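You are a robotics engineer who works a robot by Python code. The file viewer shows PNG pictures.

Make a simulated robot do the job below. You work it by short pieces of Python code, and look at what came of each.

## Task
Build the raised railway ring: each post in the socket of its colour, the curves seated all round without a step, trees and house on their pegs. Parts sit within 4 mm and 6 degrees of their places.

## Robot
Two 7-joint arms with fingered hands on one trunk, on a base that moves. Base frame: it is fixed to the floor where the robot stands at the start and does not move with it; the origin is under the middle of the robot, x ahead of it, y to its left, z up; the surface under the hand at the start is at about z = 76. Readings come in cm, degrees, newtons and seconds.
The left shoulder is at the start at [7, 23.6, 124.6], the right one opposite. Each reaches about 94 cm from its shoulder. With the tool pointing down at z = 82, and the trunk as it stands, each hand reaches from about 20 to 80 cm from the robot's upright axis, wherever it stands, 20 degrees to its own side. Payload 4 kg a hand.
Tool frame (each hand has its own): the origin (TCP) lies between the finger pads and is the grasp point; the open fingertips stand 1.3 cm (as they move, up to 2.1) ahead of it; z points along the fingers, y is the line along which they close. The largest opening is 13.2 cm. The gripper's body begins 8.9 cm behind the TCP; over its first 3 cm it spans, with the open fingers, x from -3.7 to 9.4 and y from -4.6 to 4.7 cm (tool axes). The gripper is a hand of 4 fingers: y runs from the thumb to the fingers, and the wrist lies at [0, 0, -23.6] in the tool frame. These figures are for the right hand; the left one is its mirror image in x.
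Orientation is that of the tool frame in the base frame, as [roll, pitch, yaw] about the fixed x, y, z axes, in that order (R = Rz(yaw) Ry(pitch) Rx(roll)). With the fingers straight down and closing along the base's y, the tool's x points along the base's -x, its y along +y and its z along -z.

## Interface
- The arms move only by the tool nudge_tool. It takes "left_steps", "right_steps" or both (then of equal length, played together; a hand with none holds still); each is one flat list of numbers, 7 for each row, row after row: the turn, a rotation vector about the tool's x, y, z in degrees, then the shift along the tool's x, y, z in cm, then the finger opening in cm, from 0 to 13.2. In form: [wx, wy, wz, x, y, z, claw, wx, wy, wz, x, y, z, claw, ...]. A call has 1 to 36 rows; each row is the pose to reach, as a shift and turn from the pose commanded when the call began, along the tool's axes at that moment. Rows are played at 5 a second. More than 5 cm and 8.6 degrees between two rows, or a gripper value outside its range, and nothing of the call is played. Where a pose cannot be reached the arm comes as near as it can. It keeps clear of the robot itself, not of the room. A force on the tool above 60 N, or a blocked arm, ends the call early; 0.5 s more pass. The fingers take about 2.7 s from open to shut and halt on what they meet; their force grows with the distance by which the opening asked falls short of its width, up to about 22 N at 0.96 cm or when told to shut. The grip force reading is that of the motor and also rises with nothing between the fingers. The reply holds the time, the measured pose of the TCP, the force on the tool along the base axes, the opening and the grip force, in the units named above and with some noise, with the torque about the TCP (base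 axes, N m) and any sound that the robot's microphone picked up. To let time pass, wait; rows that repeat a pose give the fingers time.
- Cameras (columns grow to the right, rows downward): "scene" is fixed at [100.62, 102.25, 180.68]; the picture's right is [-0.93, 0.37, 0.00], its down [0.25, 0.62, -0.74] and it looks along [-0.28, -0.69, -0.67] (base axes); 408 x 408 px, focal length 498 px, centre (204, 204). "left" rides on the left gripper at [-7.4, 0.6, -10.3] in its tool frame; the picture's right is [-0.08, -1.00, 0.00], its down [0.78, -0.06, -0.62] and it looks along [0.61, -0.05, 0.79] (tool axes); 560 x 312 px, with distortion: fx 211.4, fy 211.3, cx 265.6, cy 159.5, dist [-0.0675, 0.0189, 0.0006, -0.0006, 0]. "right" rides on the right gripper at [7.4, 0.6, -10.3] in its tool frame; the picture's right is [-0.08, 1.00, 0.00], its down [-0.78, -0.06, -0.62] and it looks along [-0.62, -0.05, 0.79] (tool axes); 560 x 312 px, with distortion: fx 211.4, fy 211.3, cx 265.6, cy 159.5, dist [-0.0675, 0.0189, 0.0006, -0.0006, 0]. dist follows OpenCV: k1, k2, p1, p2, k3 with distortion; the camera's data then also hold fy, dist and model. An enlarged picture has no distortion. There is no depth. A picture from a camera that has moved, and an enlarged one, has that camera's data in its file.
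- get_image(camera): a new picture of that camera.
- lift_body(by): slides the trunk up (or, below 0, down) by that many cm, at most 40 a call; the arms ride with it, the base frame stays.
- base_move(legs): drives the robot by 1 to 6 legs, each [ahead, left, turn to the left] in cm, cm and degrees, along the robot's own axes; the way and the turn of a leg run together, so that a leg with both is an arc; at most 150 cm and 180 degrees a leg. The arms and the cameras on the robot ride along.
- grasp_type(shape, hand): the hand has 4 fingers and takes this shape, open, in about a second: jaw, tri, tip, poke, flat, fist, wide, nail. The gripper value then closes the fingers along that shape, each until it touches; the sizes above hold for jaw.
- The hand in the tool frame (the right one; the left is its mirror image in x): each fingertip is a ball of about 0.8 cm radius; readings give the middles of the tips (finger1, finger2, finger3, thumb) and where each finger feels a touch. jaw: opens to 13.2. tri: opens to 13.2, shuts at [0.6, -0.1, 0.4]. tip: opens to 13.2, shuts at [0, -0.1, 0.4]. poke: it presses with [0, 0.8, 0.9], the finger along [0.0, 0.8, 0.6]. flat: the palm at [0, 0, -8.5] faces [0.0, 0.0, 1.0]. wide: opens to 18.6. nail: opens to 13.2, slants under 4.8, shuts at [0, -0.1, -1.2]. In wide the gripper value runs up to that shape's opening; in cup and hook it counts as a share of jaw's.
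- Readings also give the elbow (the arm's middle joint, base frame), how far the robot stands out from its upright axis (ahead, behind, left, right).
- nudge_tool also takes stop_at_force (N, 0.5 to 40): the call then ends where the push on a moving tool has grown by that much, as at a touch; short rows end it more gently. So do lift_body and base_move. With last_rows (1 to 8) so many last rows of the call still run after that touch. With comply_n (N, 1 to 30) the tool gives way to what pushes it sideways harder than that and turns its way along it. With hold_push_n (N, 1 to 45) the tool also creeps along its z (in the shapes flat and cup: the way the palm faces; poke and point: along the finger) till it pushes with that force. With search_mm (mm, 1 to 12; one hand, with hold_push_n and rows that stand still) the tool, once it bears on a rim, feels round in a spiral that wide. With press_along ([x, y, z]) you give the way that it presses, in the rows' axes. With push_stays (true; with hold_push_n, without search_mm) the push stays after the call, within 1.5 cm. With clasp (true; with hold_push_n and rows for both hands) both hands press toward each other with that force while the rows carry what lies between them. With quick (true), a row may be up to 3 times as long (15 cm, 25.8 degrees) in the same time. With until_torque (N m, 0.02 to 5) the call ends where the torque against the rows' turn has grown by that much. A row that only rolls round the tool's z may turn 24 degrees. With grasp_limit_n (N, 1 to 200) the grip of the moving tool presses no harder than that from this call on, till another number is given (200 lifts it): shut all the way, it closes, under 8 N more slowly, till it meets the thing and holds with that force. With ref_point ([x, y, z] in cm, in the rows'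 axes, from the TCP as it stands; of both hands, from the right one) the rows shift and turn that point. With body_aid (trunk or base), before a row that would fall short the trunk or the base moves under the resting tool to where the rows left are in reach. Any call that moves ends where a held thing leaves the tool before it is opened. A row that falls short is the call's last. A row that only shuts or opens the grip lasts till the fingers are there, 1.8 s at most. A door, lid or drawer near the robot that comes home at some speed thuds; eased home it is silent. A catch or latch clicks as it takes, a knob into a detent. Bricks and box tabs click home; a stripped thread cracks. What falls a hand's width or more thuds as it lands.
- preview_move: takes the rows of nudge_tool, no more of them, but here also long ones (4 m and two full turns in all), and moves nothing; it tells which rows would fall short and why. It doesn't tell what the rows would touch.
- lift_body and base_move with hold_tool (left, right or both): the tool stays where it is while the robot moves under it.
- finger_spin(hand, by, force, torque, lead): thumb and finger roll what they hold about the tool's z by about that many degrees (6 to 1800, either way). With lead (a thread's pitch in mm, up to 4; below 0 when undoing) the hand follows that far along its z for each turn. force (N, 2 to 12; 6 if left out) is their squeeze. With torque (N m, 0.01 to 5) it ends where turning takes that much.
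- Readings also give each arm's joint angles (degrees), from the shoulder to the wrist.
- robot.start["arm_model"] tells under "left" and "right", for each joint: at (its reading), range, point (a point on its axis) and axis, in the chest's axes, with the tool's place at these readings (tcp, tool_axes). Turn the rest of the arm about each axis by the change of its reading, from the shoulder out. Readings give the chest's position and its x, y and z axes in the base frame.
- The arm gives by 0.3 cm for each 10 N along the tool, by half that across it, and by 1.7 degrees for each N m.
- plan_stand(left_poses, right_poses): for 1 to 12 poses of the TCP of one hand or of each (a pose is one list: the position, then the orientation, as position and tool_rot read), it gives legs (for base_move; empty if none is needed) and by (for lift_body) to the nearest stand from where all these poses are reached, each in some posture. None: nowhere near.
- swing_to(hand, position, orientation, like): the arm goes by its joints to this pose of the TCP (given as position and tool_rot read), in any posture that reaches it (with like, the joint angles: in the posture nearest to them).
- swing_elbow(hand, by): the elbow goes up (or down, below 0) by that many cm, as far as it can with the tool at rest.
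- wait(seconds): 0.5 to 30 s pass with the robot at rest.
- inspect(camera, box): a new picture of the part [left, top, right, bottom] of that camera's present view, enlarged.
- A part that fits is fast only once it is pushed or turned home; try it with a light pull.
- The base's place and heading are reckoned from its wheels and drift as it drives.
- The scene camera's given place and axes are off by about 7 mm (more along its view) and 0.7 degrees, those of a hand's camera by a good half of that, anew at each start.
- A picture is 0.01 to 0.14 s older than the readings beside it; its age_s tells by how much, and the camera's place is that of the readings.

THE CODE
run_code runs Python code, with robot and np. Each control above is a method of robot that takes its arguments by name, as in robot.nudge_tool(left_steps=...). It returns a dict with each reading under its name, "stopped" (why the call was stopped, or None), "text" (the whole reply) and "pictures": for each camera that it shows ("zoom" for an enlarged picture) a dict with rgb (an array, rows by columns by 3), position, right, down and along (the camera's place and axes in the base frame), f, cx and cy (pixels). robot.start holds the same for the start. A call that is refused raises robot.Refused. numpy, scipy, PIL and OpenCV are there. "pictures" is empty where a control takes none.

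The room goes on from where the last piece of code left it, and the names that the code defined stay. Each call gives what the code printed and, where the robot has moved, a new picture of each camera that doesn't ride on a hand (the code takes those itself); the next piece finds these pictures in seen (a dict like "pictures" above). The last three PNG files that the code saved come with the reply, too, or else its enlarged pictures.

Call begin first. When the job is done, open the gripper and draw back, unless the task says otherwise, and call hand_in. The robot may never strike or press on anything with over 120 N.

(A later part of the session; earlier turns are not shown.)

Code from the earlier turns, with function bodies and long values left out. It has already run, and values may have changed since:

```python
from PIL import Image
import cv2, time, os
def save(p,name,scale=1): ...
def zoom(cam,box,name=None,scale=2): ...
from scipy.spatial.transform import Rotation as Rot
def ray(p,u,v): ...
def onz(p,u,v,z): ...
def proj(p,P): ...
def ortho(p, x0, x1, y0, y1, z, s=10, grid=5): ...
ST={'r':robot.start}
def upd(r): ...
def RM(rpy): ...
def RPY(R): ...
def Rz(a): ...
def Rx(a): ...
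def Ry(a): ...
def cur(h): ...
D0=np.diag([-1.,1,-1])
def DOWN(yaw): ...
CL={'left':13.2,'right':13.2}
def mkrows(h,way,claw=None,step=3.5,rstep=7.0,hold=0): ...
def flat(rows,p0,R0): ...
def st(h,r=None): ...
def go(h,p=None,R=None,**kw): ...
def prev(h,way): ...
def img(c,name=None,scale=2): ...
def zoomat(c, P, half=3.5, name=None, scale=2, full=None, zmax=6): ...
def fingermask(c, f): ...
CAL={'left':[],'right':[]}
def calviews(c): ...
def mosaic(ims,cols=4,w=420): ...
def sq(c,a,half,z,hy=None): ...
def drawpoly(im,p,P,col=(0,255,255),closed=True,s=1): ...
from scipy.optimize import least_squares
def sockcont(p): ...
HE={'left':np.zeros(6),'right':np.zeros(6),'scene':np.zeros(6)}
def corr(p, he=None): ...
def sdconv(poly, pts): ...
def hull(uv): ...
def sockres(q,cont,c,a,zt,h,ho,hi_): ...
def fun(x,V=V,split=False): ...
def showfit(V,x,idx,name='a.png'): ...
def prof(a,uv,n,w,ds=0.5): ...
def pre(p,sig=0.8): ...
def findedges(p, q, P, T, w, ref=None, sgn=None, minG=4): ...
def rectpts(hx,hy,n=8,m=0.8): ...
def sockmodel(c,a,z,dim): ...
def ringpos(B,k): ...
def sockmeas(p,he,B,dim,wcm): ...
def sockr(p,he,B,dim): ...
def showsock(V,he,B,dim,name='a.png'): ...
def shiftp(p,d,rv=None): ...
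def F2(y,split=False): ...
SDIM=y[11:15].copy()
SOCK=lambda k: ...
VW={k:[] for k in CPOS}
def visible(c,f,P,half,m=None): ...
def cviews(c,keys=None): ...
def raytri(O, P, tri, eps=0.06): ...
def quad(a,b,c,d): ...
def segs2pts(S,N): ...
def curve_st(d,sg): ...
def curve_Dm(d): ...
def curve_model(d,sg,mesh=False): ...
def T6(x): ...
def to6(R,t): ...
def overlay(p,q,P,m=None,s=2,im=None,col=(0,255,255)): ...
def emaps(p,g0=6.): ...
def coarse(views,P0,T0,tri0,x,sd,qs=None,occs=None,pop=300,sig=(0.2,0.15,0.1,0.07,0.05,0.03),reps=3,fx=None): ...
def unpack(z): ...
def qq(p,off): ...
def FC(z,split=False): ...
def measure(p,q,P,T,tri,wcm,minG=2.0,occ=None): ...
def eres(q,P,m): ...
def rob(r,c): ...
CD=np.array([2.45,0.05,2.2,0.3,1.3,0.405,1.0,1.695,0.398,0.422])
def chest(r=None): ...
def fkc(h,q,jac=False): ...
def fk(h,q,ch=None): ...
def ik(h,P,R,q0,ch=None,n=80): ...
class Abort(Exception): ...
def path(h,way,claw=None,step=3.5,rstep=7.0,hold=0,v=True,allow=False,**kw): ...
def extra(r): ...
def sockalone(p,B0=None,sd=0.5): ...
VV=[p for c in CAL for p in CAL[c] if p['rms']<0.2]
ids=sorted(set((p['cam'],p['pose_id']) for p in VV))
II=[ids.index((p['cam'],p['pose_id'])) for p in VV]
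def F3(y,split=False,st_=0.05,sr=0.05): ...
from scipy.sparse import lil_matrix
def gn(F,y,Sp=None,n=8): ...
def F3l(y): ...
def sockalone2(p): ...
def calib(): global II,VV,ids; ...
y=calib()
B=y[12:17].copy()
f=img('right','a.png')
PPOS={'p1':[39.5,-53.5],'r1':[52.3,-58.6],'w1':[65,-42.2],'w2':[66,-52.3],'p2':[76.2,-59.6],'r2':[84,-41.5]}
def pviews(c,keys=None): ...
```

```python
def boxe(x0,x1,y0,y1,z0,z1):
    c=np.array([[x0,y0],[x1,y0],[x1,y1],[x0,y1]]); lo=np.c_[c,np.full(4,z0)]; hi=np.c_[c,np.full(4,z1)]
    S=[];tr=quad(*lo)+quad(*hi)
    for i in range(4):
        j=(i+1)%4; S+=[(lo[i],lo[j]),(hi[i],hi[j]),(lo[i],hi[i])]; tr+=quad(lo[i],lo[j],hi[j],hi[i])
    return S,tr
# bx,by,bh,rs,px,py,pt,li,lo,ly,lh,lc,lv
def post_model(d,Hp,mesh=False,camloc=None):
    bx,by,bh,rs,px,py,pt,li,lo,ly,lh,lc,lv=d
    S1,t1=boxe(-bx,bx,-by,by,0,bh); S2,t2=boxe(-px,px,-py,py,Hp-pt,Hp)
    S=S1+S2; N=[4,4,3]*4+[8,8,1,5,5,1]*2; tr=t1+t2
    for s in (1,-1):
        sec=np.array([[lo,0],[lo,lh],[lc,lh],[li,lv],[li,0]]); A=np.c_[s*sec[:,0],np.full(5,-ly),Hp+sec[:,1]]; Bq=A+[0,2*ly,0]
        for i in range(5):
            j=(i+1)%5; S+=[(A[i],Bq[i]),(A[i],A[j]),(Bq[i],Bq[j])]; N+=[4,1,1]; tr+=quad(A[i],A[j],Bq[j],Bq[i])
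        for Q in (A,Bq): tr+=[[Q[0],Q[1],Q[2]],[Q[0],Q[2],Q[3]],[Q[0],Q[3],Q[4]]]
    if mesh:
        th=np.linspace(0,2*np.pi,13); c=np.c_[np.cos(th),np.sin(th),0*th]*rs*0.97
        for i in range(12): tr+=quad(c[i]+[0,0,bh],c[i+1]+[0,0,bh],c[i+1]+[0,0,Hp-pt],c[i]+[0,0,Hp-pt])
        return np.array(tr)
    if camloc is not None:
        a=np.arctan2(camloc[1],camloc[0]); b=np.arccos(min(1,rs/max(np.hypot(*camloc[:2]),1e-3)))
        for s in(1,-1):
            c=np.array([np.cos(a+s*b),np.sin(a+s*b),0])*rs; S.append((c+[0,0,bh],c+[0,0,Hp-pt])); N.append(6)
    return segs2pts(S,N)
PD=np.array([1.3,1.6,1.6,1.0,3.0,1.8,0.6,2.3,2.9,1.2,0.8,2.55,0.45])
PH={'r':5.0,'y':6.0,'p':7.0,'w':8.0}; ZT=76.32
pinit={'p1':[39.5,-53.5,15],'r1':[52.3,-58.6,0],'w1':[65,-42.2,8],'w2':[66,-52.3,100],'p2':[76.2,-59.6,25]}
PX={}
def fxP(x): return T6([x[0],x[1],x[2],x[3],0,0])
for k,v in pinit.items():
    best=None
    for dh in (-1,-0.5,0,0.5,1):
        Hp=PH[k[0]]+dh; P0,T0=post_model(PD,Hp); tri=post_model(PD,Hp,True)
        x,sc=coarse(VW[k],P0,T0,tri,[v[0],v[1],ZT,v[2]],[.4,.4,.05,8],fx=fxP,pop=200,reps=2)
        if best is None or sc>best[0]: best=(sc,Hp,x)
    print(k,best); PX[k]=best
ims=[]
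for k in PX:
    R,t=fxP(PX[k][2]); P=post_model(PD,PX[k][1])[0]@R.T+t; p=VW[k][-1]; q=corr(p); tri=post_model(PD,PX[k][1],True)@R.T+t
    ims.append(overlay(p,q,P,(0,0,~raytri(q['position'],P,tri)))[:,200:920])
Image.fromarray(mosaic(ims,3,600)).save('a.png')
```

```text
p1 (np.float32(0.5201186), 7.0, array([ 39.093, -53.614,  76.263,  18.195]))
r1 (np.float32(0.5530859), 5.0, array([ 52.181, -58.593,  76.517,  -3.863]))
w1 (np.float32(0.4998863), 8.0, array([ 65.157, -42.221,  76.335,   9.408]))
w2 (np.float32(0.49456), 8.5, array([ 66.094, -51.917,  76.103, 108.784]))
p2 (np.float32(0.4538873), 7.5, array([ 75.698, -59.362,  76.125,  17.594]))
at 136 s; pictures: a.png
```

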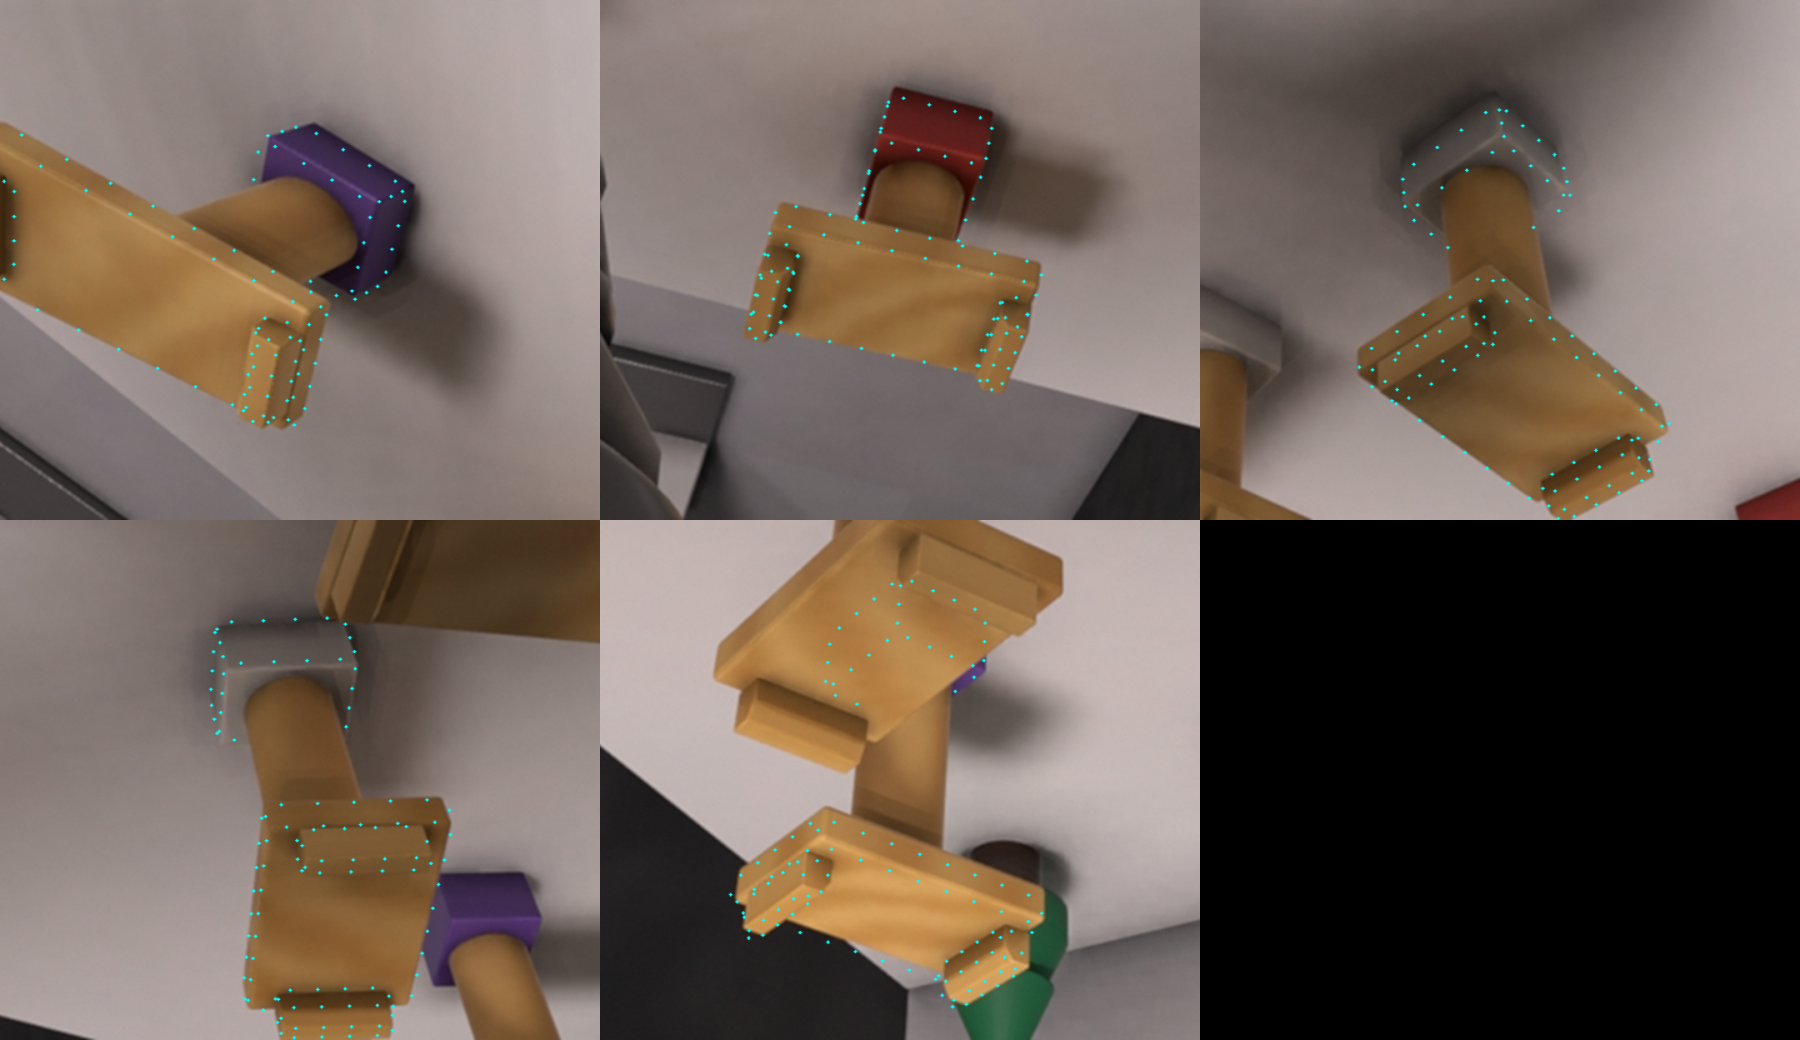

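```python
keysP=['p1','r1','w1','w2','p2']; VW['p2']=VW['p2'][:2]
pidp=sorted(set(p['pose_id'] for k in keysP for p in VW[k])); ndp=len(PD)
QC={id(p):corr(p) for k in keysP for p in VW[k]}
def unp(z): return z[:ndp],dict(zip('rpw',z[ndp:ndp+3])),z[ndp+3],z[ndp+4:ndp+4+3*len(keysP)].reshape(-1,3),z[ndp+4+3*len(keysP):].reshape(-1,3)
def qp(p,off): q=dict(QC[id(p)]); q['position']=q['position']+off[pidp.index(p['pose_id'])]; return q
def PM(d,H,zt,x,q,full=False):
    R,t=fxP([x[0],x[1],zt,x[2]]); P,T=post_model(d,H,camloc=(q['position']-t)@R)
    if full: return P@R.T+t,T@R.T,post_model(d,H,True)@R.T+t
    return P@R.T+t
def FP(z):
    d,H,zt,X,off=unp(z)
    return np.concatenate([eres(qp(p,off),PM(d,H[k[0]],zt,x,qp(p,off)),p['m']) for k,x in zip(keysP,X) for p in VW[k]])
z=np.r_[PD,5.2,7.2,8.2,76.25,np.concatenate([PX[k][2][[0,1,3]] for k in keysP]),np.zeros(3*len(pidp))]; z[2]=1.75; z[3]=1.05; z[0]=1.25; z[1]=1.55; z[5]=1.75
for w in (0.22,0.18,0.14,0.1,0.08,0.06):
    d,H,zt,X,off=unp(z)
    for k,x in zip(keysP,X):
        for p in VW[k]: p['m']=measure(p,qp(p,off),*PM(d,H[k[0]],zt,x,qp(p,off),True),w,minG=1.2)
    s=least_squares(lambda z:np.r_[rob(FP(z),w*3),unp(z)[4].ravel()*8],z,x_scale='jac',max_nfev=6); z=s.x; print(z[:ndp+4],np.median(np.abs(FP(z))))
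d,H,zt,X,off=unp(z); print(X,off)
ims=[]
for k,x in zip(keysP,X):
    p=VW[k][-1]; ims.append(overlay(p,qp(p,off),PM(d,H[k[0]],zt,x,qp(p,off)),p['m'])[:,200:920])
Image.fromarray(mosaic(ims,3,600)).save('a.png')
```

```text
[ 1.26   1.583  1.74   1.092  2.997  1.794  0.671  2.341  2.978  1.2    0.804  2.497  0.478  5.348  7.373  8.397 76.149] 0.2770160285821353
[ 1.269  1.588  1.745  1.091  2.988  1.795  0.688  2.357  2.993  1.2    0.823  2.487  0.495  5.405  7.429  8.454 76.097] 0.18688599606426512
[ 1.278  1.586  1.715  1.092  2.985  1.793  0.693  2.356  2.994  1.198  0.821  2.486  0.494  5.411  7.426  8.457 76.096] 0.17141238446226376
[ 1.279  1.585  1.7    1.092  2.983  1.792  0.696  2.359  2.995  1.198  0.818  2.487  0.489  5.413  7.423  8.459 76.097] 0.15873460512370827
[ 1.279  1.582  1.691  1.091  2.981  1.792  0.696  2.359  2.995  1.197  0.818  2.489  0.489  5.42   7.423  8.461 76.096] 0.15281006679115006
[ 1.279  1.581  1.69   1.09   2.98   1.79   0.698  2.36   2.997  1.199  0.816  2.487  0.487  5.422  7.426  8.463 76.094] 0.15250256187627245
[[ 39.106 -53.597  17.898]
 [ 52.235 -58.58   -3.769]
 [ 64.935 -42.265   9.302]
 [ 66.158 -51.922 108.933]
 [ 75.85  -59.385  17.32 ]] [[-0.089  0.048 -0.033]
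 [ 0.027 -0.046 -0.036]
 [ 0.001  0.076 -0.011]
 [ 0.011 -0.102  0.104]
 [ 0.051  0.024 -0.023]]
at 136 s; pictures: a.png
```

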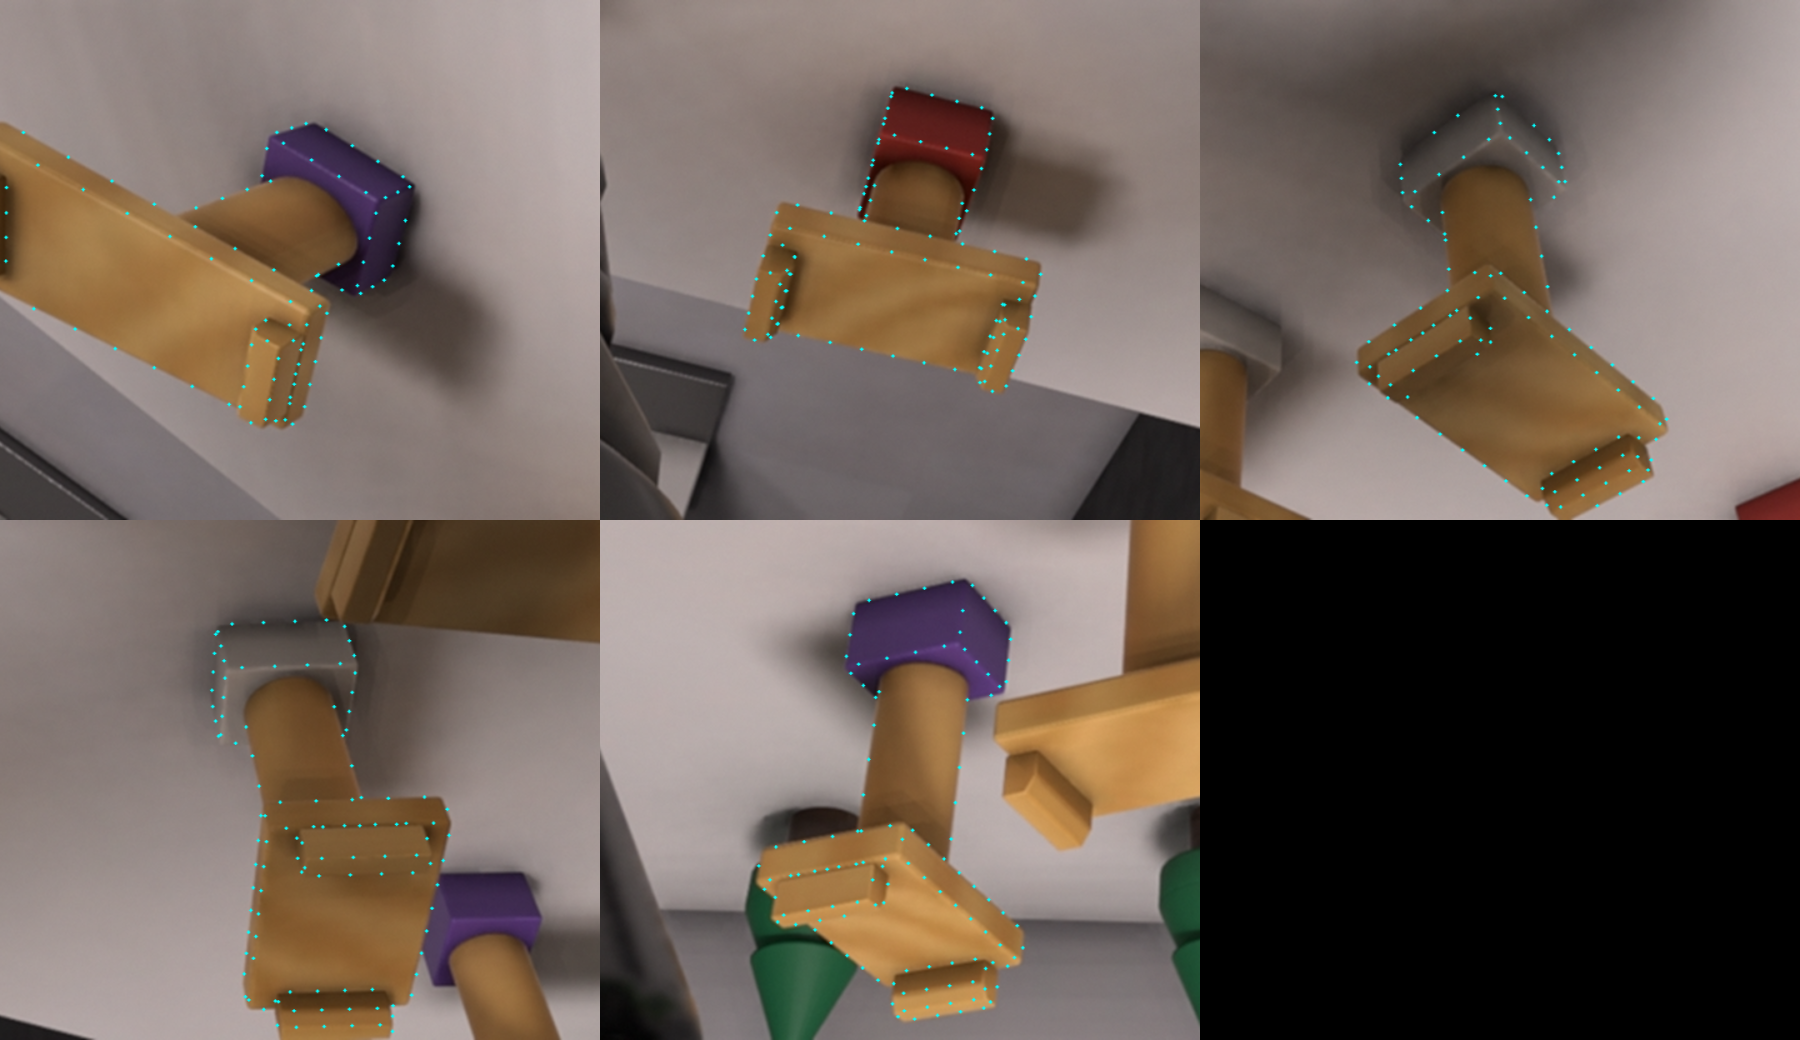

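```python
PD=np.array([1.29,1.59,1.7,1.09,2.99,1.795,0.7,2.355,3.0,1.2,0.81,2.49,0.49]); PH={'r':5.4,'y':6.4,'p':7.4,'w':8.4}
PP={k:x.copy() for k,x in zip(keysP,X)}
go('right',[50,-45,94],DOWN(0))
def fine(h,P,R,tol=0.04,rtol=0.25,n=5,v=True,**kw):
    P=np.array(P,float)
    for i in range(n):
        p,r=cur(h); e=np.linalg.norm(P-p); a=np.degrees(Rot.from_matrix(r.T@R).magnitude())
        if v: print('  err',P-p,round(a,2))
        if e<tol and a<rtol: return True
        go(h,P,R,hold=1,v=False,**kw)
    p,r=cur(h)
    if v: print('  err',P-p,round(np.degrees(Rot.from_matrix(r.T@R).magnitude()),2))
fine('right',[50,-45,94],DOWN(0))
ims=[]
for w in (8,6,4.4,3.6,2):
    r=go('right',claw=w,hold=2,v=False); print(w,r['right_width'],r['right_fingertips'],r['right_position']); ims.append(img('right')['rgb'])
Image.fromarray(mosaic(ims,3,560)).save('a.png')
```

```text
right pos [49.7, -45.26, 94.13] rot [-180.0, 0.3, -179.8] F [-0.1, -0.2, -0.4] w 13.18 g 0.1 q [124.1, 63.2, -135.8, 98.6, -72.9, 12.1, 31.2]
  err [ 0.3   0.26 -0.13] 0.36
  err [-0.08 -0.03 -0.06] 0.41
  err [-0.02 -0.06 -0.05] 0.67
  err [ 0.01 -0.01  0.09] 0.33
  err [ 0.05  0.08 -0.21] 0.1
  err [-0.14 -0.11  0.2 ] 0.14
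8 8.02 [[2.37, 4.81, 0.53], [0.02, 4.85, 0.5], [-2.38, 4.82, 0.42], [0.01, -4.94, 0.4]] [50.12, -44.89, 93.79]
6 5.91 [[2.35, 3.74, 0.54], [-0.06, 3.71, 0.45], [-2.3, 3.76, 0.49], [0.03, -3.85, 0.37]] [50.12, -44.89, 93.79]
4.4 4.32 [[2.25, 3.06, 0.61], [0.0, 3.11, 0.66], [-2.26, 3.11, 0.56], [0.05, -3.14, 0.37]] [50.12, -44.89, 93.79]
3.6 3.57 [[2.27, 2.63, 0.46], [-0.01, 2.5, 0.53], [-2.27, 2.51, 0.52], [-0.01, -2.73, 0.41]] [50.12, -44.89, 93.79]
2 1.9 [[2.31, 1.79, 0.59], [-0.03, 1.8, 0.68], [-2.29, 1.7, 0.5], [-0.01, -1.77, 0.3]] [50.12, -44.89, 93.79]
at 149 s; pictures: scene, a.png
```

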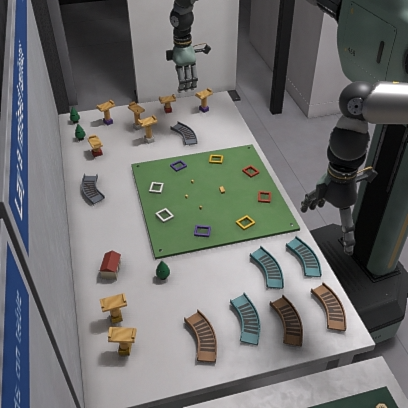

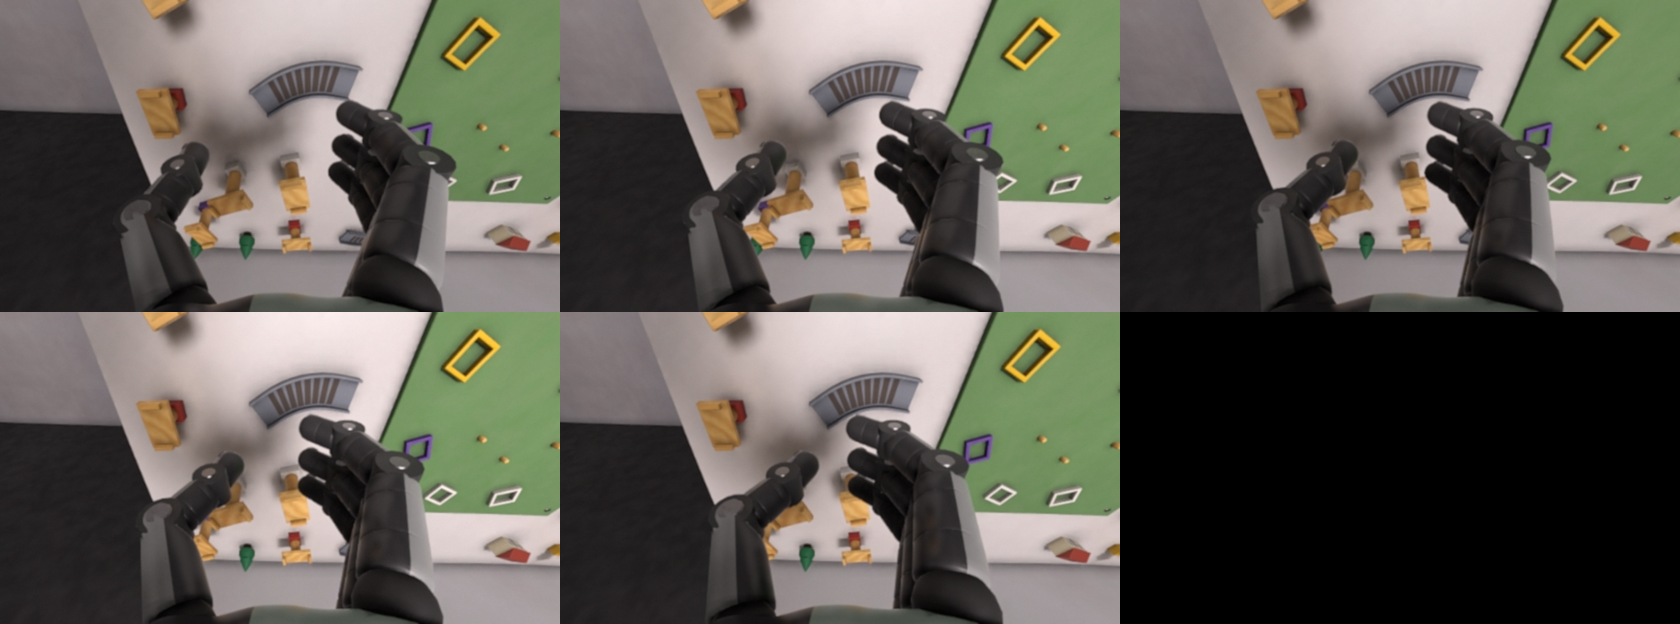

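```python
def nud(h,rows,**kw):
    r=upd(robot.nudge_tool(**{h+'_steps':[float(a) for row in rows for a in row]},**kw)); extra(r); return r
h='right'; go(h,claw=6,hold=2,v=False)
p0,R0=cur(h)
def rel(): 
    p,R=cur(h); return np.r_[R0.T@(p-p0),np.degrees(Rot.from_matrix(R0.T@R).as_rotvec())]
for ax in (0,1,2):
    c=0
    for s in [0.1]*4+[-0.1]*8+[0.1]*4:
        row=[0,0,0,0,0,0,6]; row[3+ax]=s; c+=s; t=ST['r']['time']; nud(h,[row]*2); print(ax,round(c,2),rel(),round(ST['r']['time']-t,1))
```

```text
0 0.1 [ 0.17 -0.03  0.05  0.    0.    0.  ] 0.6
0 0.2 [0.18 0.   0.03 0.   0.   0.  ] 0.6
0 0.3 [ 0.28  0.02 -0.04  0.    0.    0.  ] 0.5
0 0.4 [ 0.38   0.01  -0.051  0.     0.     0.   ] 0.5
0 0.3 [ 0.25  0.13 -0.08  0.1   0.    0.  ] 0.5
0 0.2 [ 0.25  0.04 -0.    0.1   0.    0.  ] 0.5
0 0.1 [0.06 0.01 0.05 0.   0.   0.  ] 0.5
0 0.0 [-0.03  0.16  0.08  0.    0.    0.  ] 0.6
0 -0.1 [-0.21 -0.16  0.13  0.    0.    0.  ] 0.5
0 -0.2 [-0.21 -0.16  0.13  0.    0.    0.  ] 0.5
0 -0.3 [-0.21 -0.19  0.04  0.    0.    0.  ] 0.7
0 -0.4 [-0.48  -0.15   0.101  0.     0.1    0.   ] 0.5
0 -0.3 [-0.42  -0.13   0.051  0.     0.     0.   ] 0.5
0 -0.2 [-0.23 -0.14 -0.05  0.1   0.    0.  ] 0.5
0 -0.1 [-0.21 -0.15  0.06  0.1   0.    0.  ] 0.6
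0 -0.0 [ 0.   -0.08  0.03  0.    0.    0.  ] 0.5
1 0.1 [ 0.01  0.11 -0.06  0.    0.    0.  ] 0.6
1 0.2 [0.08 0.15 0.06 0.1  0.   0.  ] 0.7
1 0.3 [0.14 0.27 0.1  0.   0.   0.  ] 0.6
1 0.4 [ 0.14  0.46 -0.16  0.    0.    0.  ] 0.5
1 0.3 [0.01 0.32 0.02 0.   0.   0.  ] 0.7
1 0.2 [ 0.14  0.21 -0.09  0.    0.    0.  ] 0.7
1 0.1 [ 0.17  0.07 -0.01  0.    0.    0.  ] 0.5
1 0.0 [0.01 0.   0.01 0.   0.   0.  ] 0.5
1 -0.1 [ 0.11 -0.06 -0.12  0.    0.    0.  ] 0.6
1 -0.2 [ 0.01 -0.39  0.13  0.    0.    0.  ] 0.4
1 -0.3 [-0.1  -0.38  0.01  0.    0.    0.  ] 0.6
1 -0.4 [-0.1  -0.39  0.01  0.    0.    0.  ] 0.5
1 -0.3 [-0.08 -0.24 -0.01  0.1   0.    0.  ] 0.5
1 -0.2 [ 0.1  -0.14  0.01  0.    0.    0.  ] 0.5
1 -0.1 [ 0.09 -0.14  0.01  0.    0.    0.  ] 0.5
1 -0.0 [-0.12 -0.13  0.11  0.1   0.    0.  ] 0.5
2 0.1 [-0.04 -0.27  0.24  0.    0.    0.  ] 0.5
2 0.2 [-0.04 -0.12  0.24  0.    0.1   0.  ] 0.5
2 0.3 [-0.099 -0.15   0.36   0.     0.     0.   ] 0.5
2 0.4 [0.001 0.07  0.56  0.    0.    0.   ] 0.9
2 0.3 [-0.059 -0.11   0.3    0.     0.     0.   ] 0.5
2 0.2 [ 0.04 -0.04  0.09  0.    0.    0.  ] 0.5
2 0.1 [ 0.04 -0.05  0.11  0.    0.    0.  ] 0.5
2 0.0 [0.07 0.05 0.08 0.   0.   0.  ] 0.6
2 -0.1 [ 0.11 -0.03 -0.22  0.    0.    0.  ] 0.5
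2 -0.2 [ 0.16 -0.06 -0.19  0.    0.    0.  ] 0.5
2 -0.3 [-0.01 -0.02 -0.25  0.    0.    0.  ] 0.7
2 -0.4 [ 0.119  0.15  -0.31   0.     0.     0.   ] 0.7
2 -0.3 [ 0.099  0.15  -0.3    0.     0.     0.   ] 0.4
2 -0.2 [ 0.11 -0.06 -0.23  0.    0.    0.  ] 0.6
2 -0.1 [ 0.08 -0.06 -0.16  0.    0.    0.  ] 0.5
2 -0.0 [-0.02  0.06  0.11  0.    0.    0.  ] 0.5
at 177 s; pictures: scene
```

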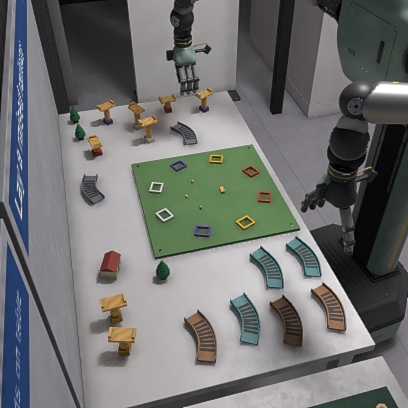

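```python
def fitpose(views,P0,T0,tri0,x,qs=None,ws=(0.12,0.08,0.05),free=range(6),occs=None,minG=2.0,prior=None,fx=None):
    x=np.array(x,float); qs=qs or [corr(p) for p in views]; free=list(free); fx=fx or T6; x00=x.copy()
    for w in ws:
        R,t=fx(x); ms=[measure(p,q,P0@R.T+t,T0@R.T,None if tri0 is None else tri0@R.T+t,w,minG,None if occs is None else occs[i]) for i,(p,q) in enumerate(zip(views,qs))]
        def F(u,raw=False):
            xx=x.copy(); xx[free]=u; R,t=fx(xx); P=P0@R.T+t
            r=np.concatenate([eres(q,P,m) for q,m in zip(qs,ms)])
            if raw: return r
            r=rob(r,w*3)
            return r if prior is None else np.r_[r,((xx-x00)/np.array(prior))[free]*0.5]
        s=least_squares(F,x[free],max_nfev=12,x_scale='jac'); x[free]=s.x
    r=F(s.x,True); sg=np.sqrt(np.diag(np.linalg.pinv(s.jac.T@s.jac)))*0.3
    return x,dict(med=round(float(np.median(np.abs(r))),3),n=len(r),inl=round(float((np.abs(r)<0.35).mean()),2),ms=ms,sig=sg)
CM={s:(*curve_model(CD,s),curve_model(CD,s,True)) for s in(-1,0,1)}
f=img('right'); box=[245,50,370,120]
def zb(c,box):
    p=robot.inspect(camera=c,box=box)['pictures']['zoom']; p['cam']=c
    if c!='scene': p['tcp']=cur(c)
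    return p
p=zb('right',box); q0=corr(p)
x,sc=coarse([p],*CM[0],[51.2,-39.5,76.2,174,0,0],[.5,.5,0.02,3,0,0]); x,inf=fitpose([p],*CM[0],x,free=[0,1,2,3]); print(x,sc,inf['med'],inf['inl'])
xg=x.copy(); p0,R0=cur(h); c=np.zeros(3)
for s in [(0.1,0,0)]*3+[(-0.1,0,0)]*3+[(0,0.1,0)]*3+[(0,-.05,0)]*4+[(0,0,0.2)]*3+[(0,0,-0.2)]*3:
    nud(h,[[0,0,0,*s,6]]*2); c+=s; p=zb('right',box)
    x,inf=fitpose([p],*CM[0],x-np.r_[R0@s,0,0,0],qs=[q0],free=[0,1,2,3],ws=(0.15,0.1,0.06))
    print(c,'vis',R0.T@(xg[:3]-x[:3]),'read',rel()[:3],inf['med'])
```

```text
[ 51.024 -39.449  76.477 182.761   0.      0.   ] 0.5825668 0.156 0.74
[0.1 0.  0. ] vis [ 0.073 -0.049  0.019] read [ 0.18  0.01 -0.06] 0.16
[0.2 0.  0. ] vis [ 0.193 -0.031 -0.019] read [ 0.3   -0.04  -0.181] 0.174
[0.3 0.  0. ] vis [ 0.318 -0.096  0.069] read [ 0.35  -0.02  -0.011] 0.18
[0.2 0.  0. ] vis [ 0.299 -0.072  0.064] read [ 0.34   0.    -0.021] 0.165
[0.1 0.  0. ] vis [ 0.184 -0.101  0.042] read [ 0.22 -0.01  0.07] 0.171
[0. 0. 0.] vis [ 0.097 -0.123  0.05 ] read [ 0.1  -0.14 -0.05] 0.16
[0.  0.1 0. ] vis [ 0.037 -0.006  0.116] read [ 0.1   0.03 -0.01] 0.163
[0.  0.2 0. ] vis [-0.01   0.022  0.117] read [ 0.06  0.05 -0.03] 0.169
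[0.  0.3 0. ] vis [0.    0.208 0.104] read [ 0.05  0.24 -0.05] 0.171
[0.   0.25 0.  ] vis [-0.004  0.196 -0.033] read [-0.08  0.11 -0.26] 0.177
[0.  0.2 0. ] vis [ 0.001  0.154 -0.039] read [-0.08  0.1  -0.25] 0.158
[0.   0.15 0.  ] vis [0.003 0.128 0.057] read [ 0.16  0.09 -0.01] 0.161
[0.  0.1 0. ] vis [0.004 0.106 0.058] read [ 0.15  0.09 -0.01] 0.167
[0.  0.1 0.2] vis [0.025 0.032 0.151] read [0.09 0.16 0.02] 0.153
[0.  0.1 0.4] vis [0.025 0.019 0.368] read [ 0.05 -0.1   0.2 ] 0.161
[0.  0.1 0.6] vis [-0.056 -0.103  0.548] read [-0.059 -0.12   0.46 ] 0.147
[0.  0.1 0.4] vis [-0.093 -0.07   0.494] read [-0.11  0.08  0.27] 0.161
[0.  0.1 0.2] vis [-0.038 -0.019  0.266] read [ 0.01 -0.01  0.1 ] 0.168
[0.  0.1 0. ] vis [-0.044 -0.005  0.045] read [-0.    0.05 -0.12] 0.164
at 187 s; pictures: scene, 456_zoom.png, 458_zoom.png, 460_zoom.png
```

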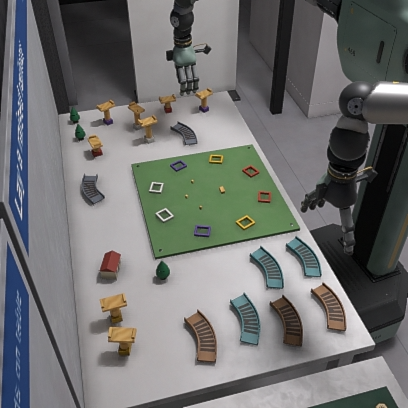

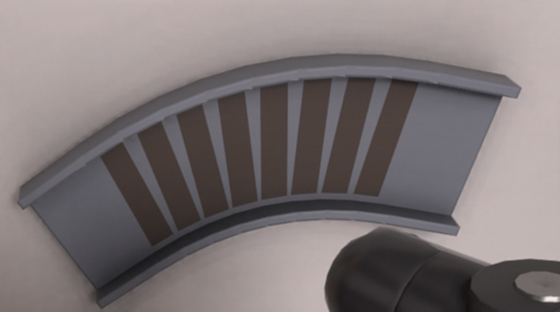

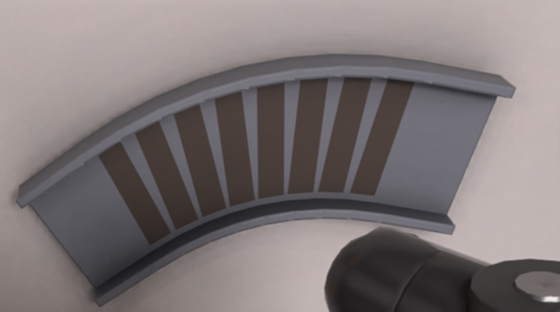

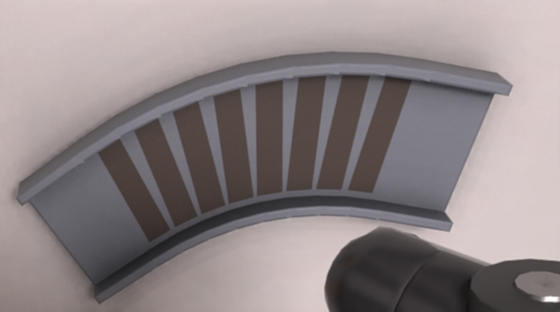

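```python
def touch(h,dist,F=2.0,step=0.15,dirv=(0,0,-1),**kw):
    p,R=cur(h); d=R.T@np.array(dirv,float); n=int(np.ceil(dist/step))
    r=nud(h,[[0,0,0,*(d*dist*(i+1)/n),CL[h]] for i in range(n)],stop_at_force=F,**kw)
    print('touch:',r['stopped'],r[h+'_position'],r[h+'_force'],r[h+'_moment']); return r
CL['right']=6
path('right',[([42,-36,90],DOWN(0)),([42,-36,79],DOWN(0))])
r=touch('right',2.5,2.0,0.1); print(r['text'])
r=upd(robot.wait(seconds=1)); print(r['right_position'],r['right_mean force'],r['right_fingertips'])
img('right','a.png');
```

```text
right pos [41.93, -36.09, 78.9] rot [-179.9, 0.1, -180.0] F [1.1, 0.0, 0.4] w 5.96 g 0.0 q [95.4, 64.9, -123.6, 113.2, -62.2, -8.9, 45.4]
  >> stopped in row 17 (right hand): the force on the tool changed by as much as was asked; the commanded pose now lies on the row's line, as far along as the tool got
touch: stopped in row 17 (right hand): the force on the tool changed by as much as was asked; the commanded pose now lies on the row's line, as far along as the tool got [41.8, -36.04, 77.33] [-0.4, -0.4, 1.2] [0.07, 0.01, 0.0]
time: 193.5
left_position: [45.02, 38.03, 99.9]
left_tool_rot: [-180.0, 0.2, 0.3]
left_force: [-0.4, -0.6, -0.1]
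left_moment: [-0.01, -0.01, 0.0]
left_width: 13.2
left_grip_force: 0.1
left_shape: jaw
left_fingertips: [[-2.33, 7.35, 0.57], [-0.08, 7.42, 0.58], [2.36, 7.33, 0.52], [-0.07, -7.63, 0.34]]
left_joint angles: [132.0, 64.2, -129.0, 115.3, -82.7, 15.3, 46.2]
left_elbow: [21.16, 53.77, 133.89]
right_position: [41.8, -36.04, 77.33]
right_tool_rot: [179.9, 0.0, -180.0]
right_force: [-0.4, -0.4, 1.2]
right_moment: [0.07, 0.01, 0.0]
right_width: 5.98
right_grip_force: 0.1
right_shape: jaw
right_fingertips: [[2.31, 3.83, 0.54], [0.0, 3.75, 0.53], [-2.35, 3.8, 0.53], [0.01, -3.96, 0.34]]
right_touch: [[2.25, 3.87, 1.46], [0.02, 3.92, 1.43], -, -]
right_joint angles: [93.2, 64.0, -123.8, 111.6, -60.1, -9.6, 44.5]
right_elbow: [24.64, -53.43, 122.95]
right joints allow a turn about the tool's z of: [130.0, -220.0]
trunk travel left (down, up): [-71.8, 22.2]
robot x, y, heading: [0.22, 0.42, 0.2]
stands out: [50.6, 28.8, 61.9, 61.7]
chest position: [0.37, -0.01, 123.89]
chest axes: [[1.0, 0.0, -0.0028], [0.0, 1.0, -0.0001], [0.0028, 0.0001, 1.0]]
stopped in row 17 (right hand): the force on the tool changed by as much as was asked; the commanded pose now lies on the row's line, as far along as the tool got
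[41.81, -36.05, 77.36] [-0.17, 0.34, 1.87] [[2.31, 3.83, 0.54], [0.0, 3.75, 0.53], [-2.35, 3.8, 0.53], [0.01, -3.96, 0.34]]
at 195 s; pictures: scene, a.png
```

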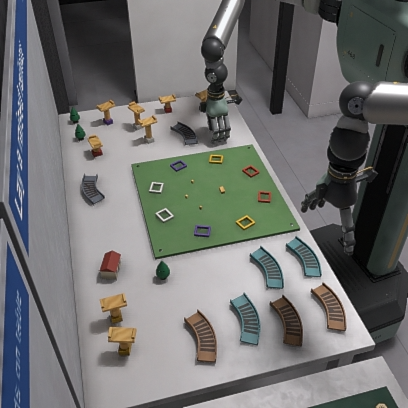

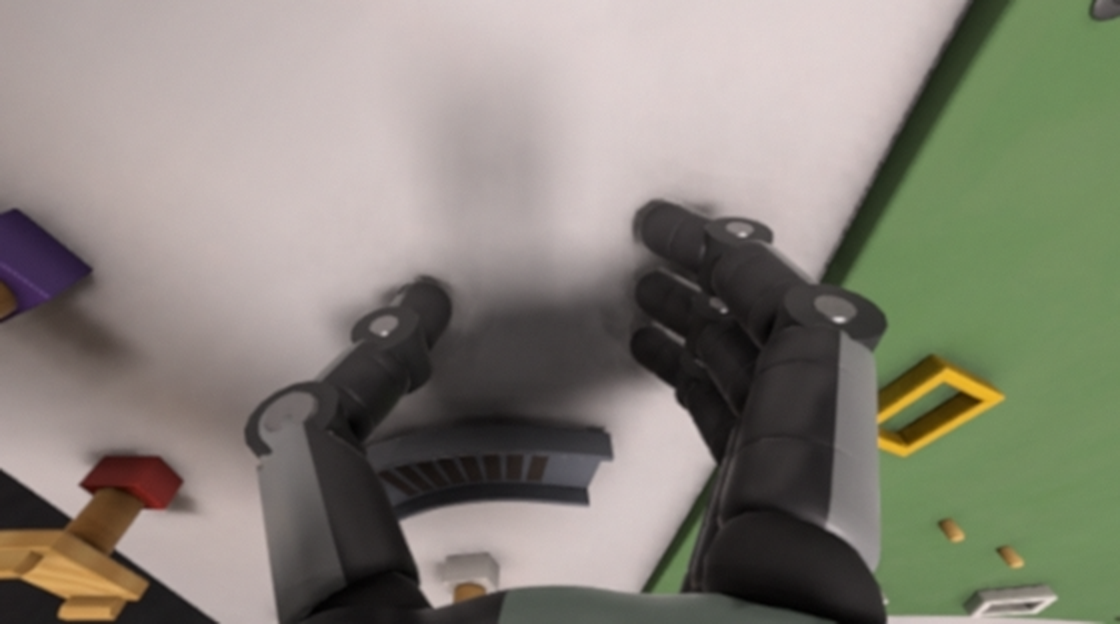

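```python
f=img('right'); q=corr(f); tp,tR=f['tcp']
for uv,x_ in [((740,230),3.2),((833,310),3.3),((383,327),0.9),((290,410),1.0),((662,225),2.3),((662,297),0),((425,305),0)]:
    o,d=ray(q,uv[0]/2,uv[1]/2); o=tR.T@(o-tp); d=tR.T@d; print(uv,o+d*(x_-o[0])/d[0])
# shift both mounts 0.2 cm along the tool axis (touch test)
for c in('left','right'): HE[c][:3]+=0.2*np.array([0,-0.62,0.79])
B[4]-=0.2; ZT=76.0
PMD={c:(*post_model(PD,PH[c]),post_model(PD,PH[c],True)) for c in PH}
go('right',[42,-36,90],DOWN(0),v=False)
x=PP['p1']; go('right',[x[0],x[1],ZT+7.4+4],DOWN(x[2]),claw=6.0)
upd(robot.wait(seconds=.5)); img('right','a.png');
```

```text
(740, 230) [ 3.2    4.97  -1.825]
(833, 310) [ 3.3    5.36  -5.137]
(383, 327) [ 0.9   -4.443 -1.865]
(290, 410) [ 1.    -5.8   -4.854]
(662, 225) [2.3   3.723 0.417]
(662, 297) [ 0.     3.863 -0.043]
(425, 305) [ 0.    -3.889  0.308]
right pos [39.12, -53.81, 87.17] rot [-179.8, -0.3, -162.3] F [-0.2, -0.2, -0.9] w 5.99 g 0.0 q [106.1, 87.3, -116.3, 102.7, -80.1, -1.7, -2.6]
at 199 s; pictures: scene, a.png
```

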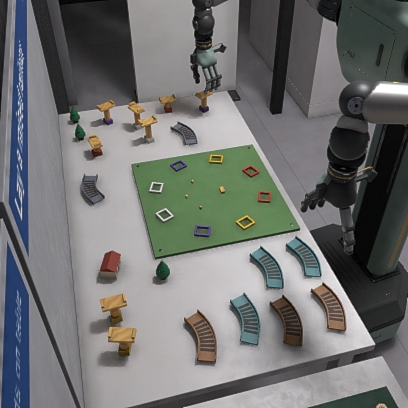

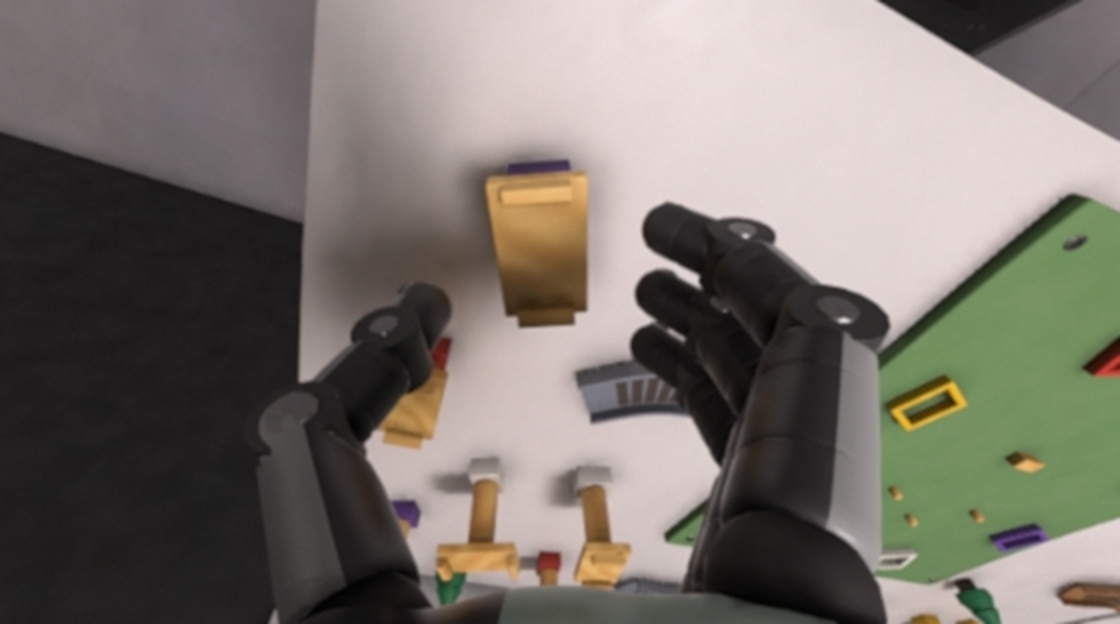

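```python
def fmask(p,th=85):
    a=cv2.GaussianBlur(p['rgb'].astype(np.float32),(0,0),1.5); mx=a.max(2); mn=a.min(2)
    m=((mx<th)&(mx-mn<0.25*mx+4)).astype(np.uint8)
    m=cv2.morphologyEx(m,cv2.MORPH_OPEN,np.ones((15,15),np.uint8))
    return cv2.dilate(m,np.ones((9,9),np.uint8)).astype(bool)
def zoompts(c,P,mar=0.12,full=None):
    f=corr(full or img(c)); uv=proj(f,P); H,W=f['rgb'].shape[:2]
    lo=uv.min(0); hi=uv.max(0); m=(hi-lo).max()*mar+3
    box=[max(0,lo[0]-m),max(0,lo[1]-m),min(W,hi[0]+m),min(H,hi[1]+m)]
    return zb(c,[int(round(b)) for b in box])
def xf(M,x): R,t=T6(x); return M[0]@R.T+t
def locate(h,M,x,sd=(.3,.3,.1,2,0,0),free=(0,1,2,3),name='a.png',prior=None,minG=1.2,mask=True,ws=(0.12,0.08,0.05)):
    p=zoompts(h,xf(M,x)); occ=[fmask(p)] if mask else None
    sc=0
    if sd is not None: x,sc=coarse([p],*M,x,sd,occs=occ,sig=(0.2,0.12,0.07,0.04,0.025),reps=3,pop=250)
    x,inf=fitpose([p],*M,x,free=free,occs=occ,minG=minG,prior=prior,ws=ws)
    im=overlay(p,corr(p),xf(M,x),inf['ms'][0]); inf['im']=im; inf['p']=p
    if name: Image.fromarray(im).save(name)
    print('loc',x,'sc %.2f'%sc,inf['med'],inf['n'],inf['inl'],'sig',inf['sig'])
    return x,inf
def intool(h,x,tcp=None):
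    p,R=tcp or cur(h); Ro,t=T6(x); return R.T@Ro,R.T@(t-p)
x=PP['p1']; x,inf=locate('right',PMD['p'],[x[0],x[1],ZT,x[2],0,0])
Ro,t=intool('right',x); print(t,RPY(Ro))
```

```text
loc [ 39.26  -53.595  75.859  17.703   0.      0.   ] sc 0.76 0.097 76 0.88 sig [0.016 0.009 0.034 0.197]
[-0.252  0.182 11.309] [-179.8      0.3    179.998]
at 199 s; pictures: a.png
```

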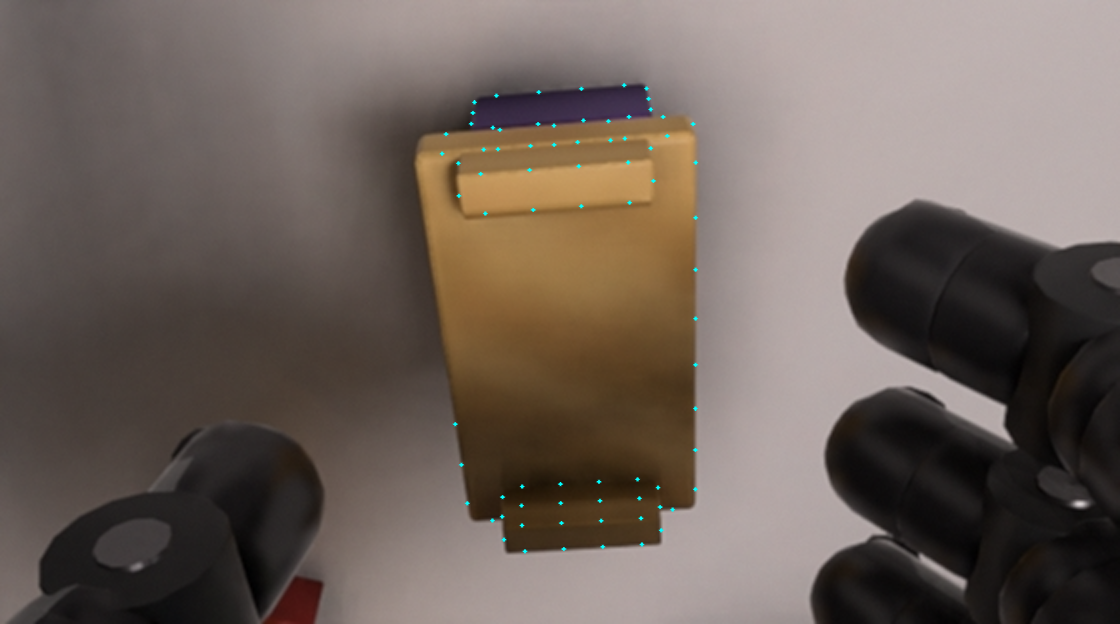

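```python
def tool_for(x,Rot_,tt):
    # tool pose so that object (pose x) has pose (Rot_,tt) in the tool frame
    Ro,t=T6(x); R=Ro@Rot_.T; return t-R@np.array(tt),R
def align(h,M,x,Rin,tin,tol=0.08,n=3,**kw):
    for i in range(n):
        P,R=tool_for(x,Rin,tin); go(h,P,R,step=1.5,hold=1,v=False)
        x,inf=locate(h,M,x,sd=(.12,.12,.08,1,0,0),**kw); Ro,t=intool(h,x); e=t-tin
        a=np.degrees(Rot.from_matrix(Ro@Rin.T).as_rotvec()); print('   tool err',e,a)
        if np.abs(e).max()<tol*1.5 and abs(e[1])<tol and np.abs(a).max()<0.8: break
    return x
x=align('right',PMD['p'],x,D0,np.array([0,-0.07,7.5]))
def grip(h,lim=7,n=4):
    CL[h]=0; r=nud(h,[[0,0,0,0,0,0,0]]*n,grasp_limit_n=lim); gs(h,r); return r
def gs(h,r=None):
    r=r or ST['r']; print('w',r[h+'_width'],'g',r[h+'_grip_force'],'F',r[h+'_force'],'tips',r[h+'_fingertips'],'touch',[l for l in r['text'].split('\n') if l.startswith(h+'_touch')])
go('right',claw=4.6,v=False); grip('right',7)
x2,inf=locate('right',PMD['p'],x,sd=(.1,.1,.1,1,1,1),free=range(6),name='b.png')
```

```text
loc [ 39.087 -53.593  75.814  17.651   0.      0.   ] sc 0.78 0.089 74 0.86 sig [0.016 0.008 0.027 0.179]
   tool err [ 0.287 -0.413  0.043] [ 0.5   -0.2   -0.052]
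loc [ 39.239 -53.575  75.835  17.615   0.      0.   ] sc 0.77 0.083 68 0.88 sig [0.017 0.008 0.029 0.179]
   tool err [-0.112  0.022  0.035] [0.1   0.1   0.085]
w 3.29 g 7.0 F [0.3, -0.3, -0.5] tips [[2.36, 2.38, 0.43], [0.06, 2.37, 0.5], [-2.24, 2.32, 0.5], [-0.01, -2.57, 0.33]] touch ['right_touch: [[2.34, 1.65, 0.47], [0.03, 1.77, 0.47], [-2.27, 1.71, 0.45], [0.05, -1.86, 0.41]]']
loc [ 39.243 -53.639  75.91   17.017  -0.124  -1.404] sc 0.79 0.107 79 0.87 sig [0.02  0.023 0.027 0.187 0.124 0.181]
at 204 s; pictures: scene, a.png, b.png
```

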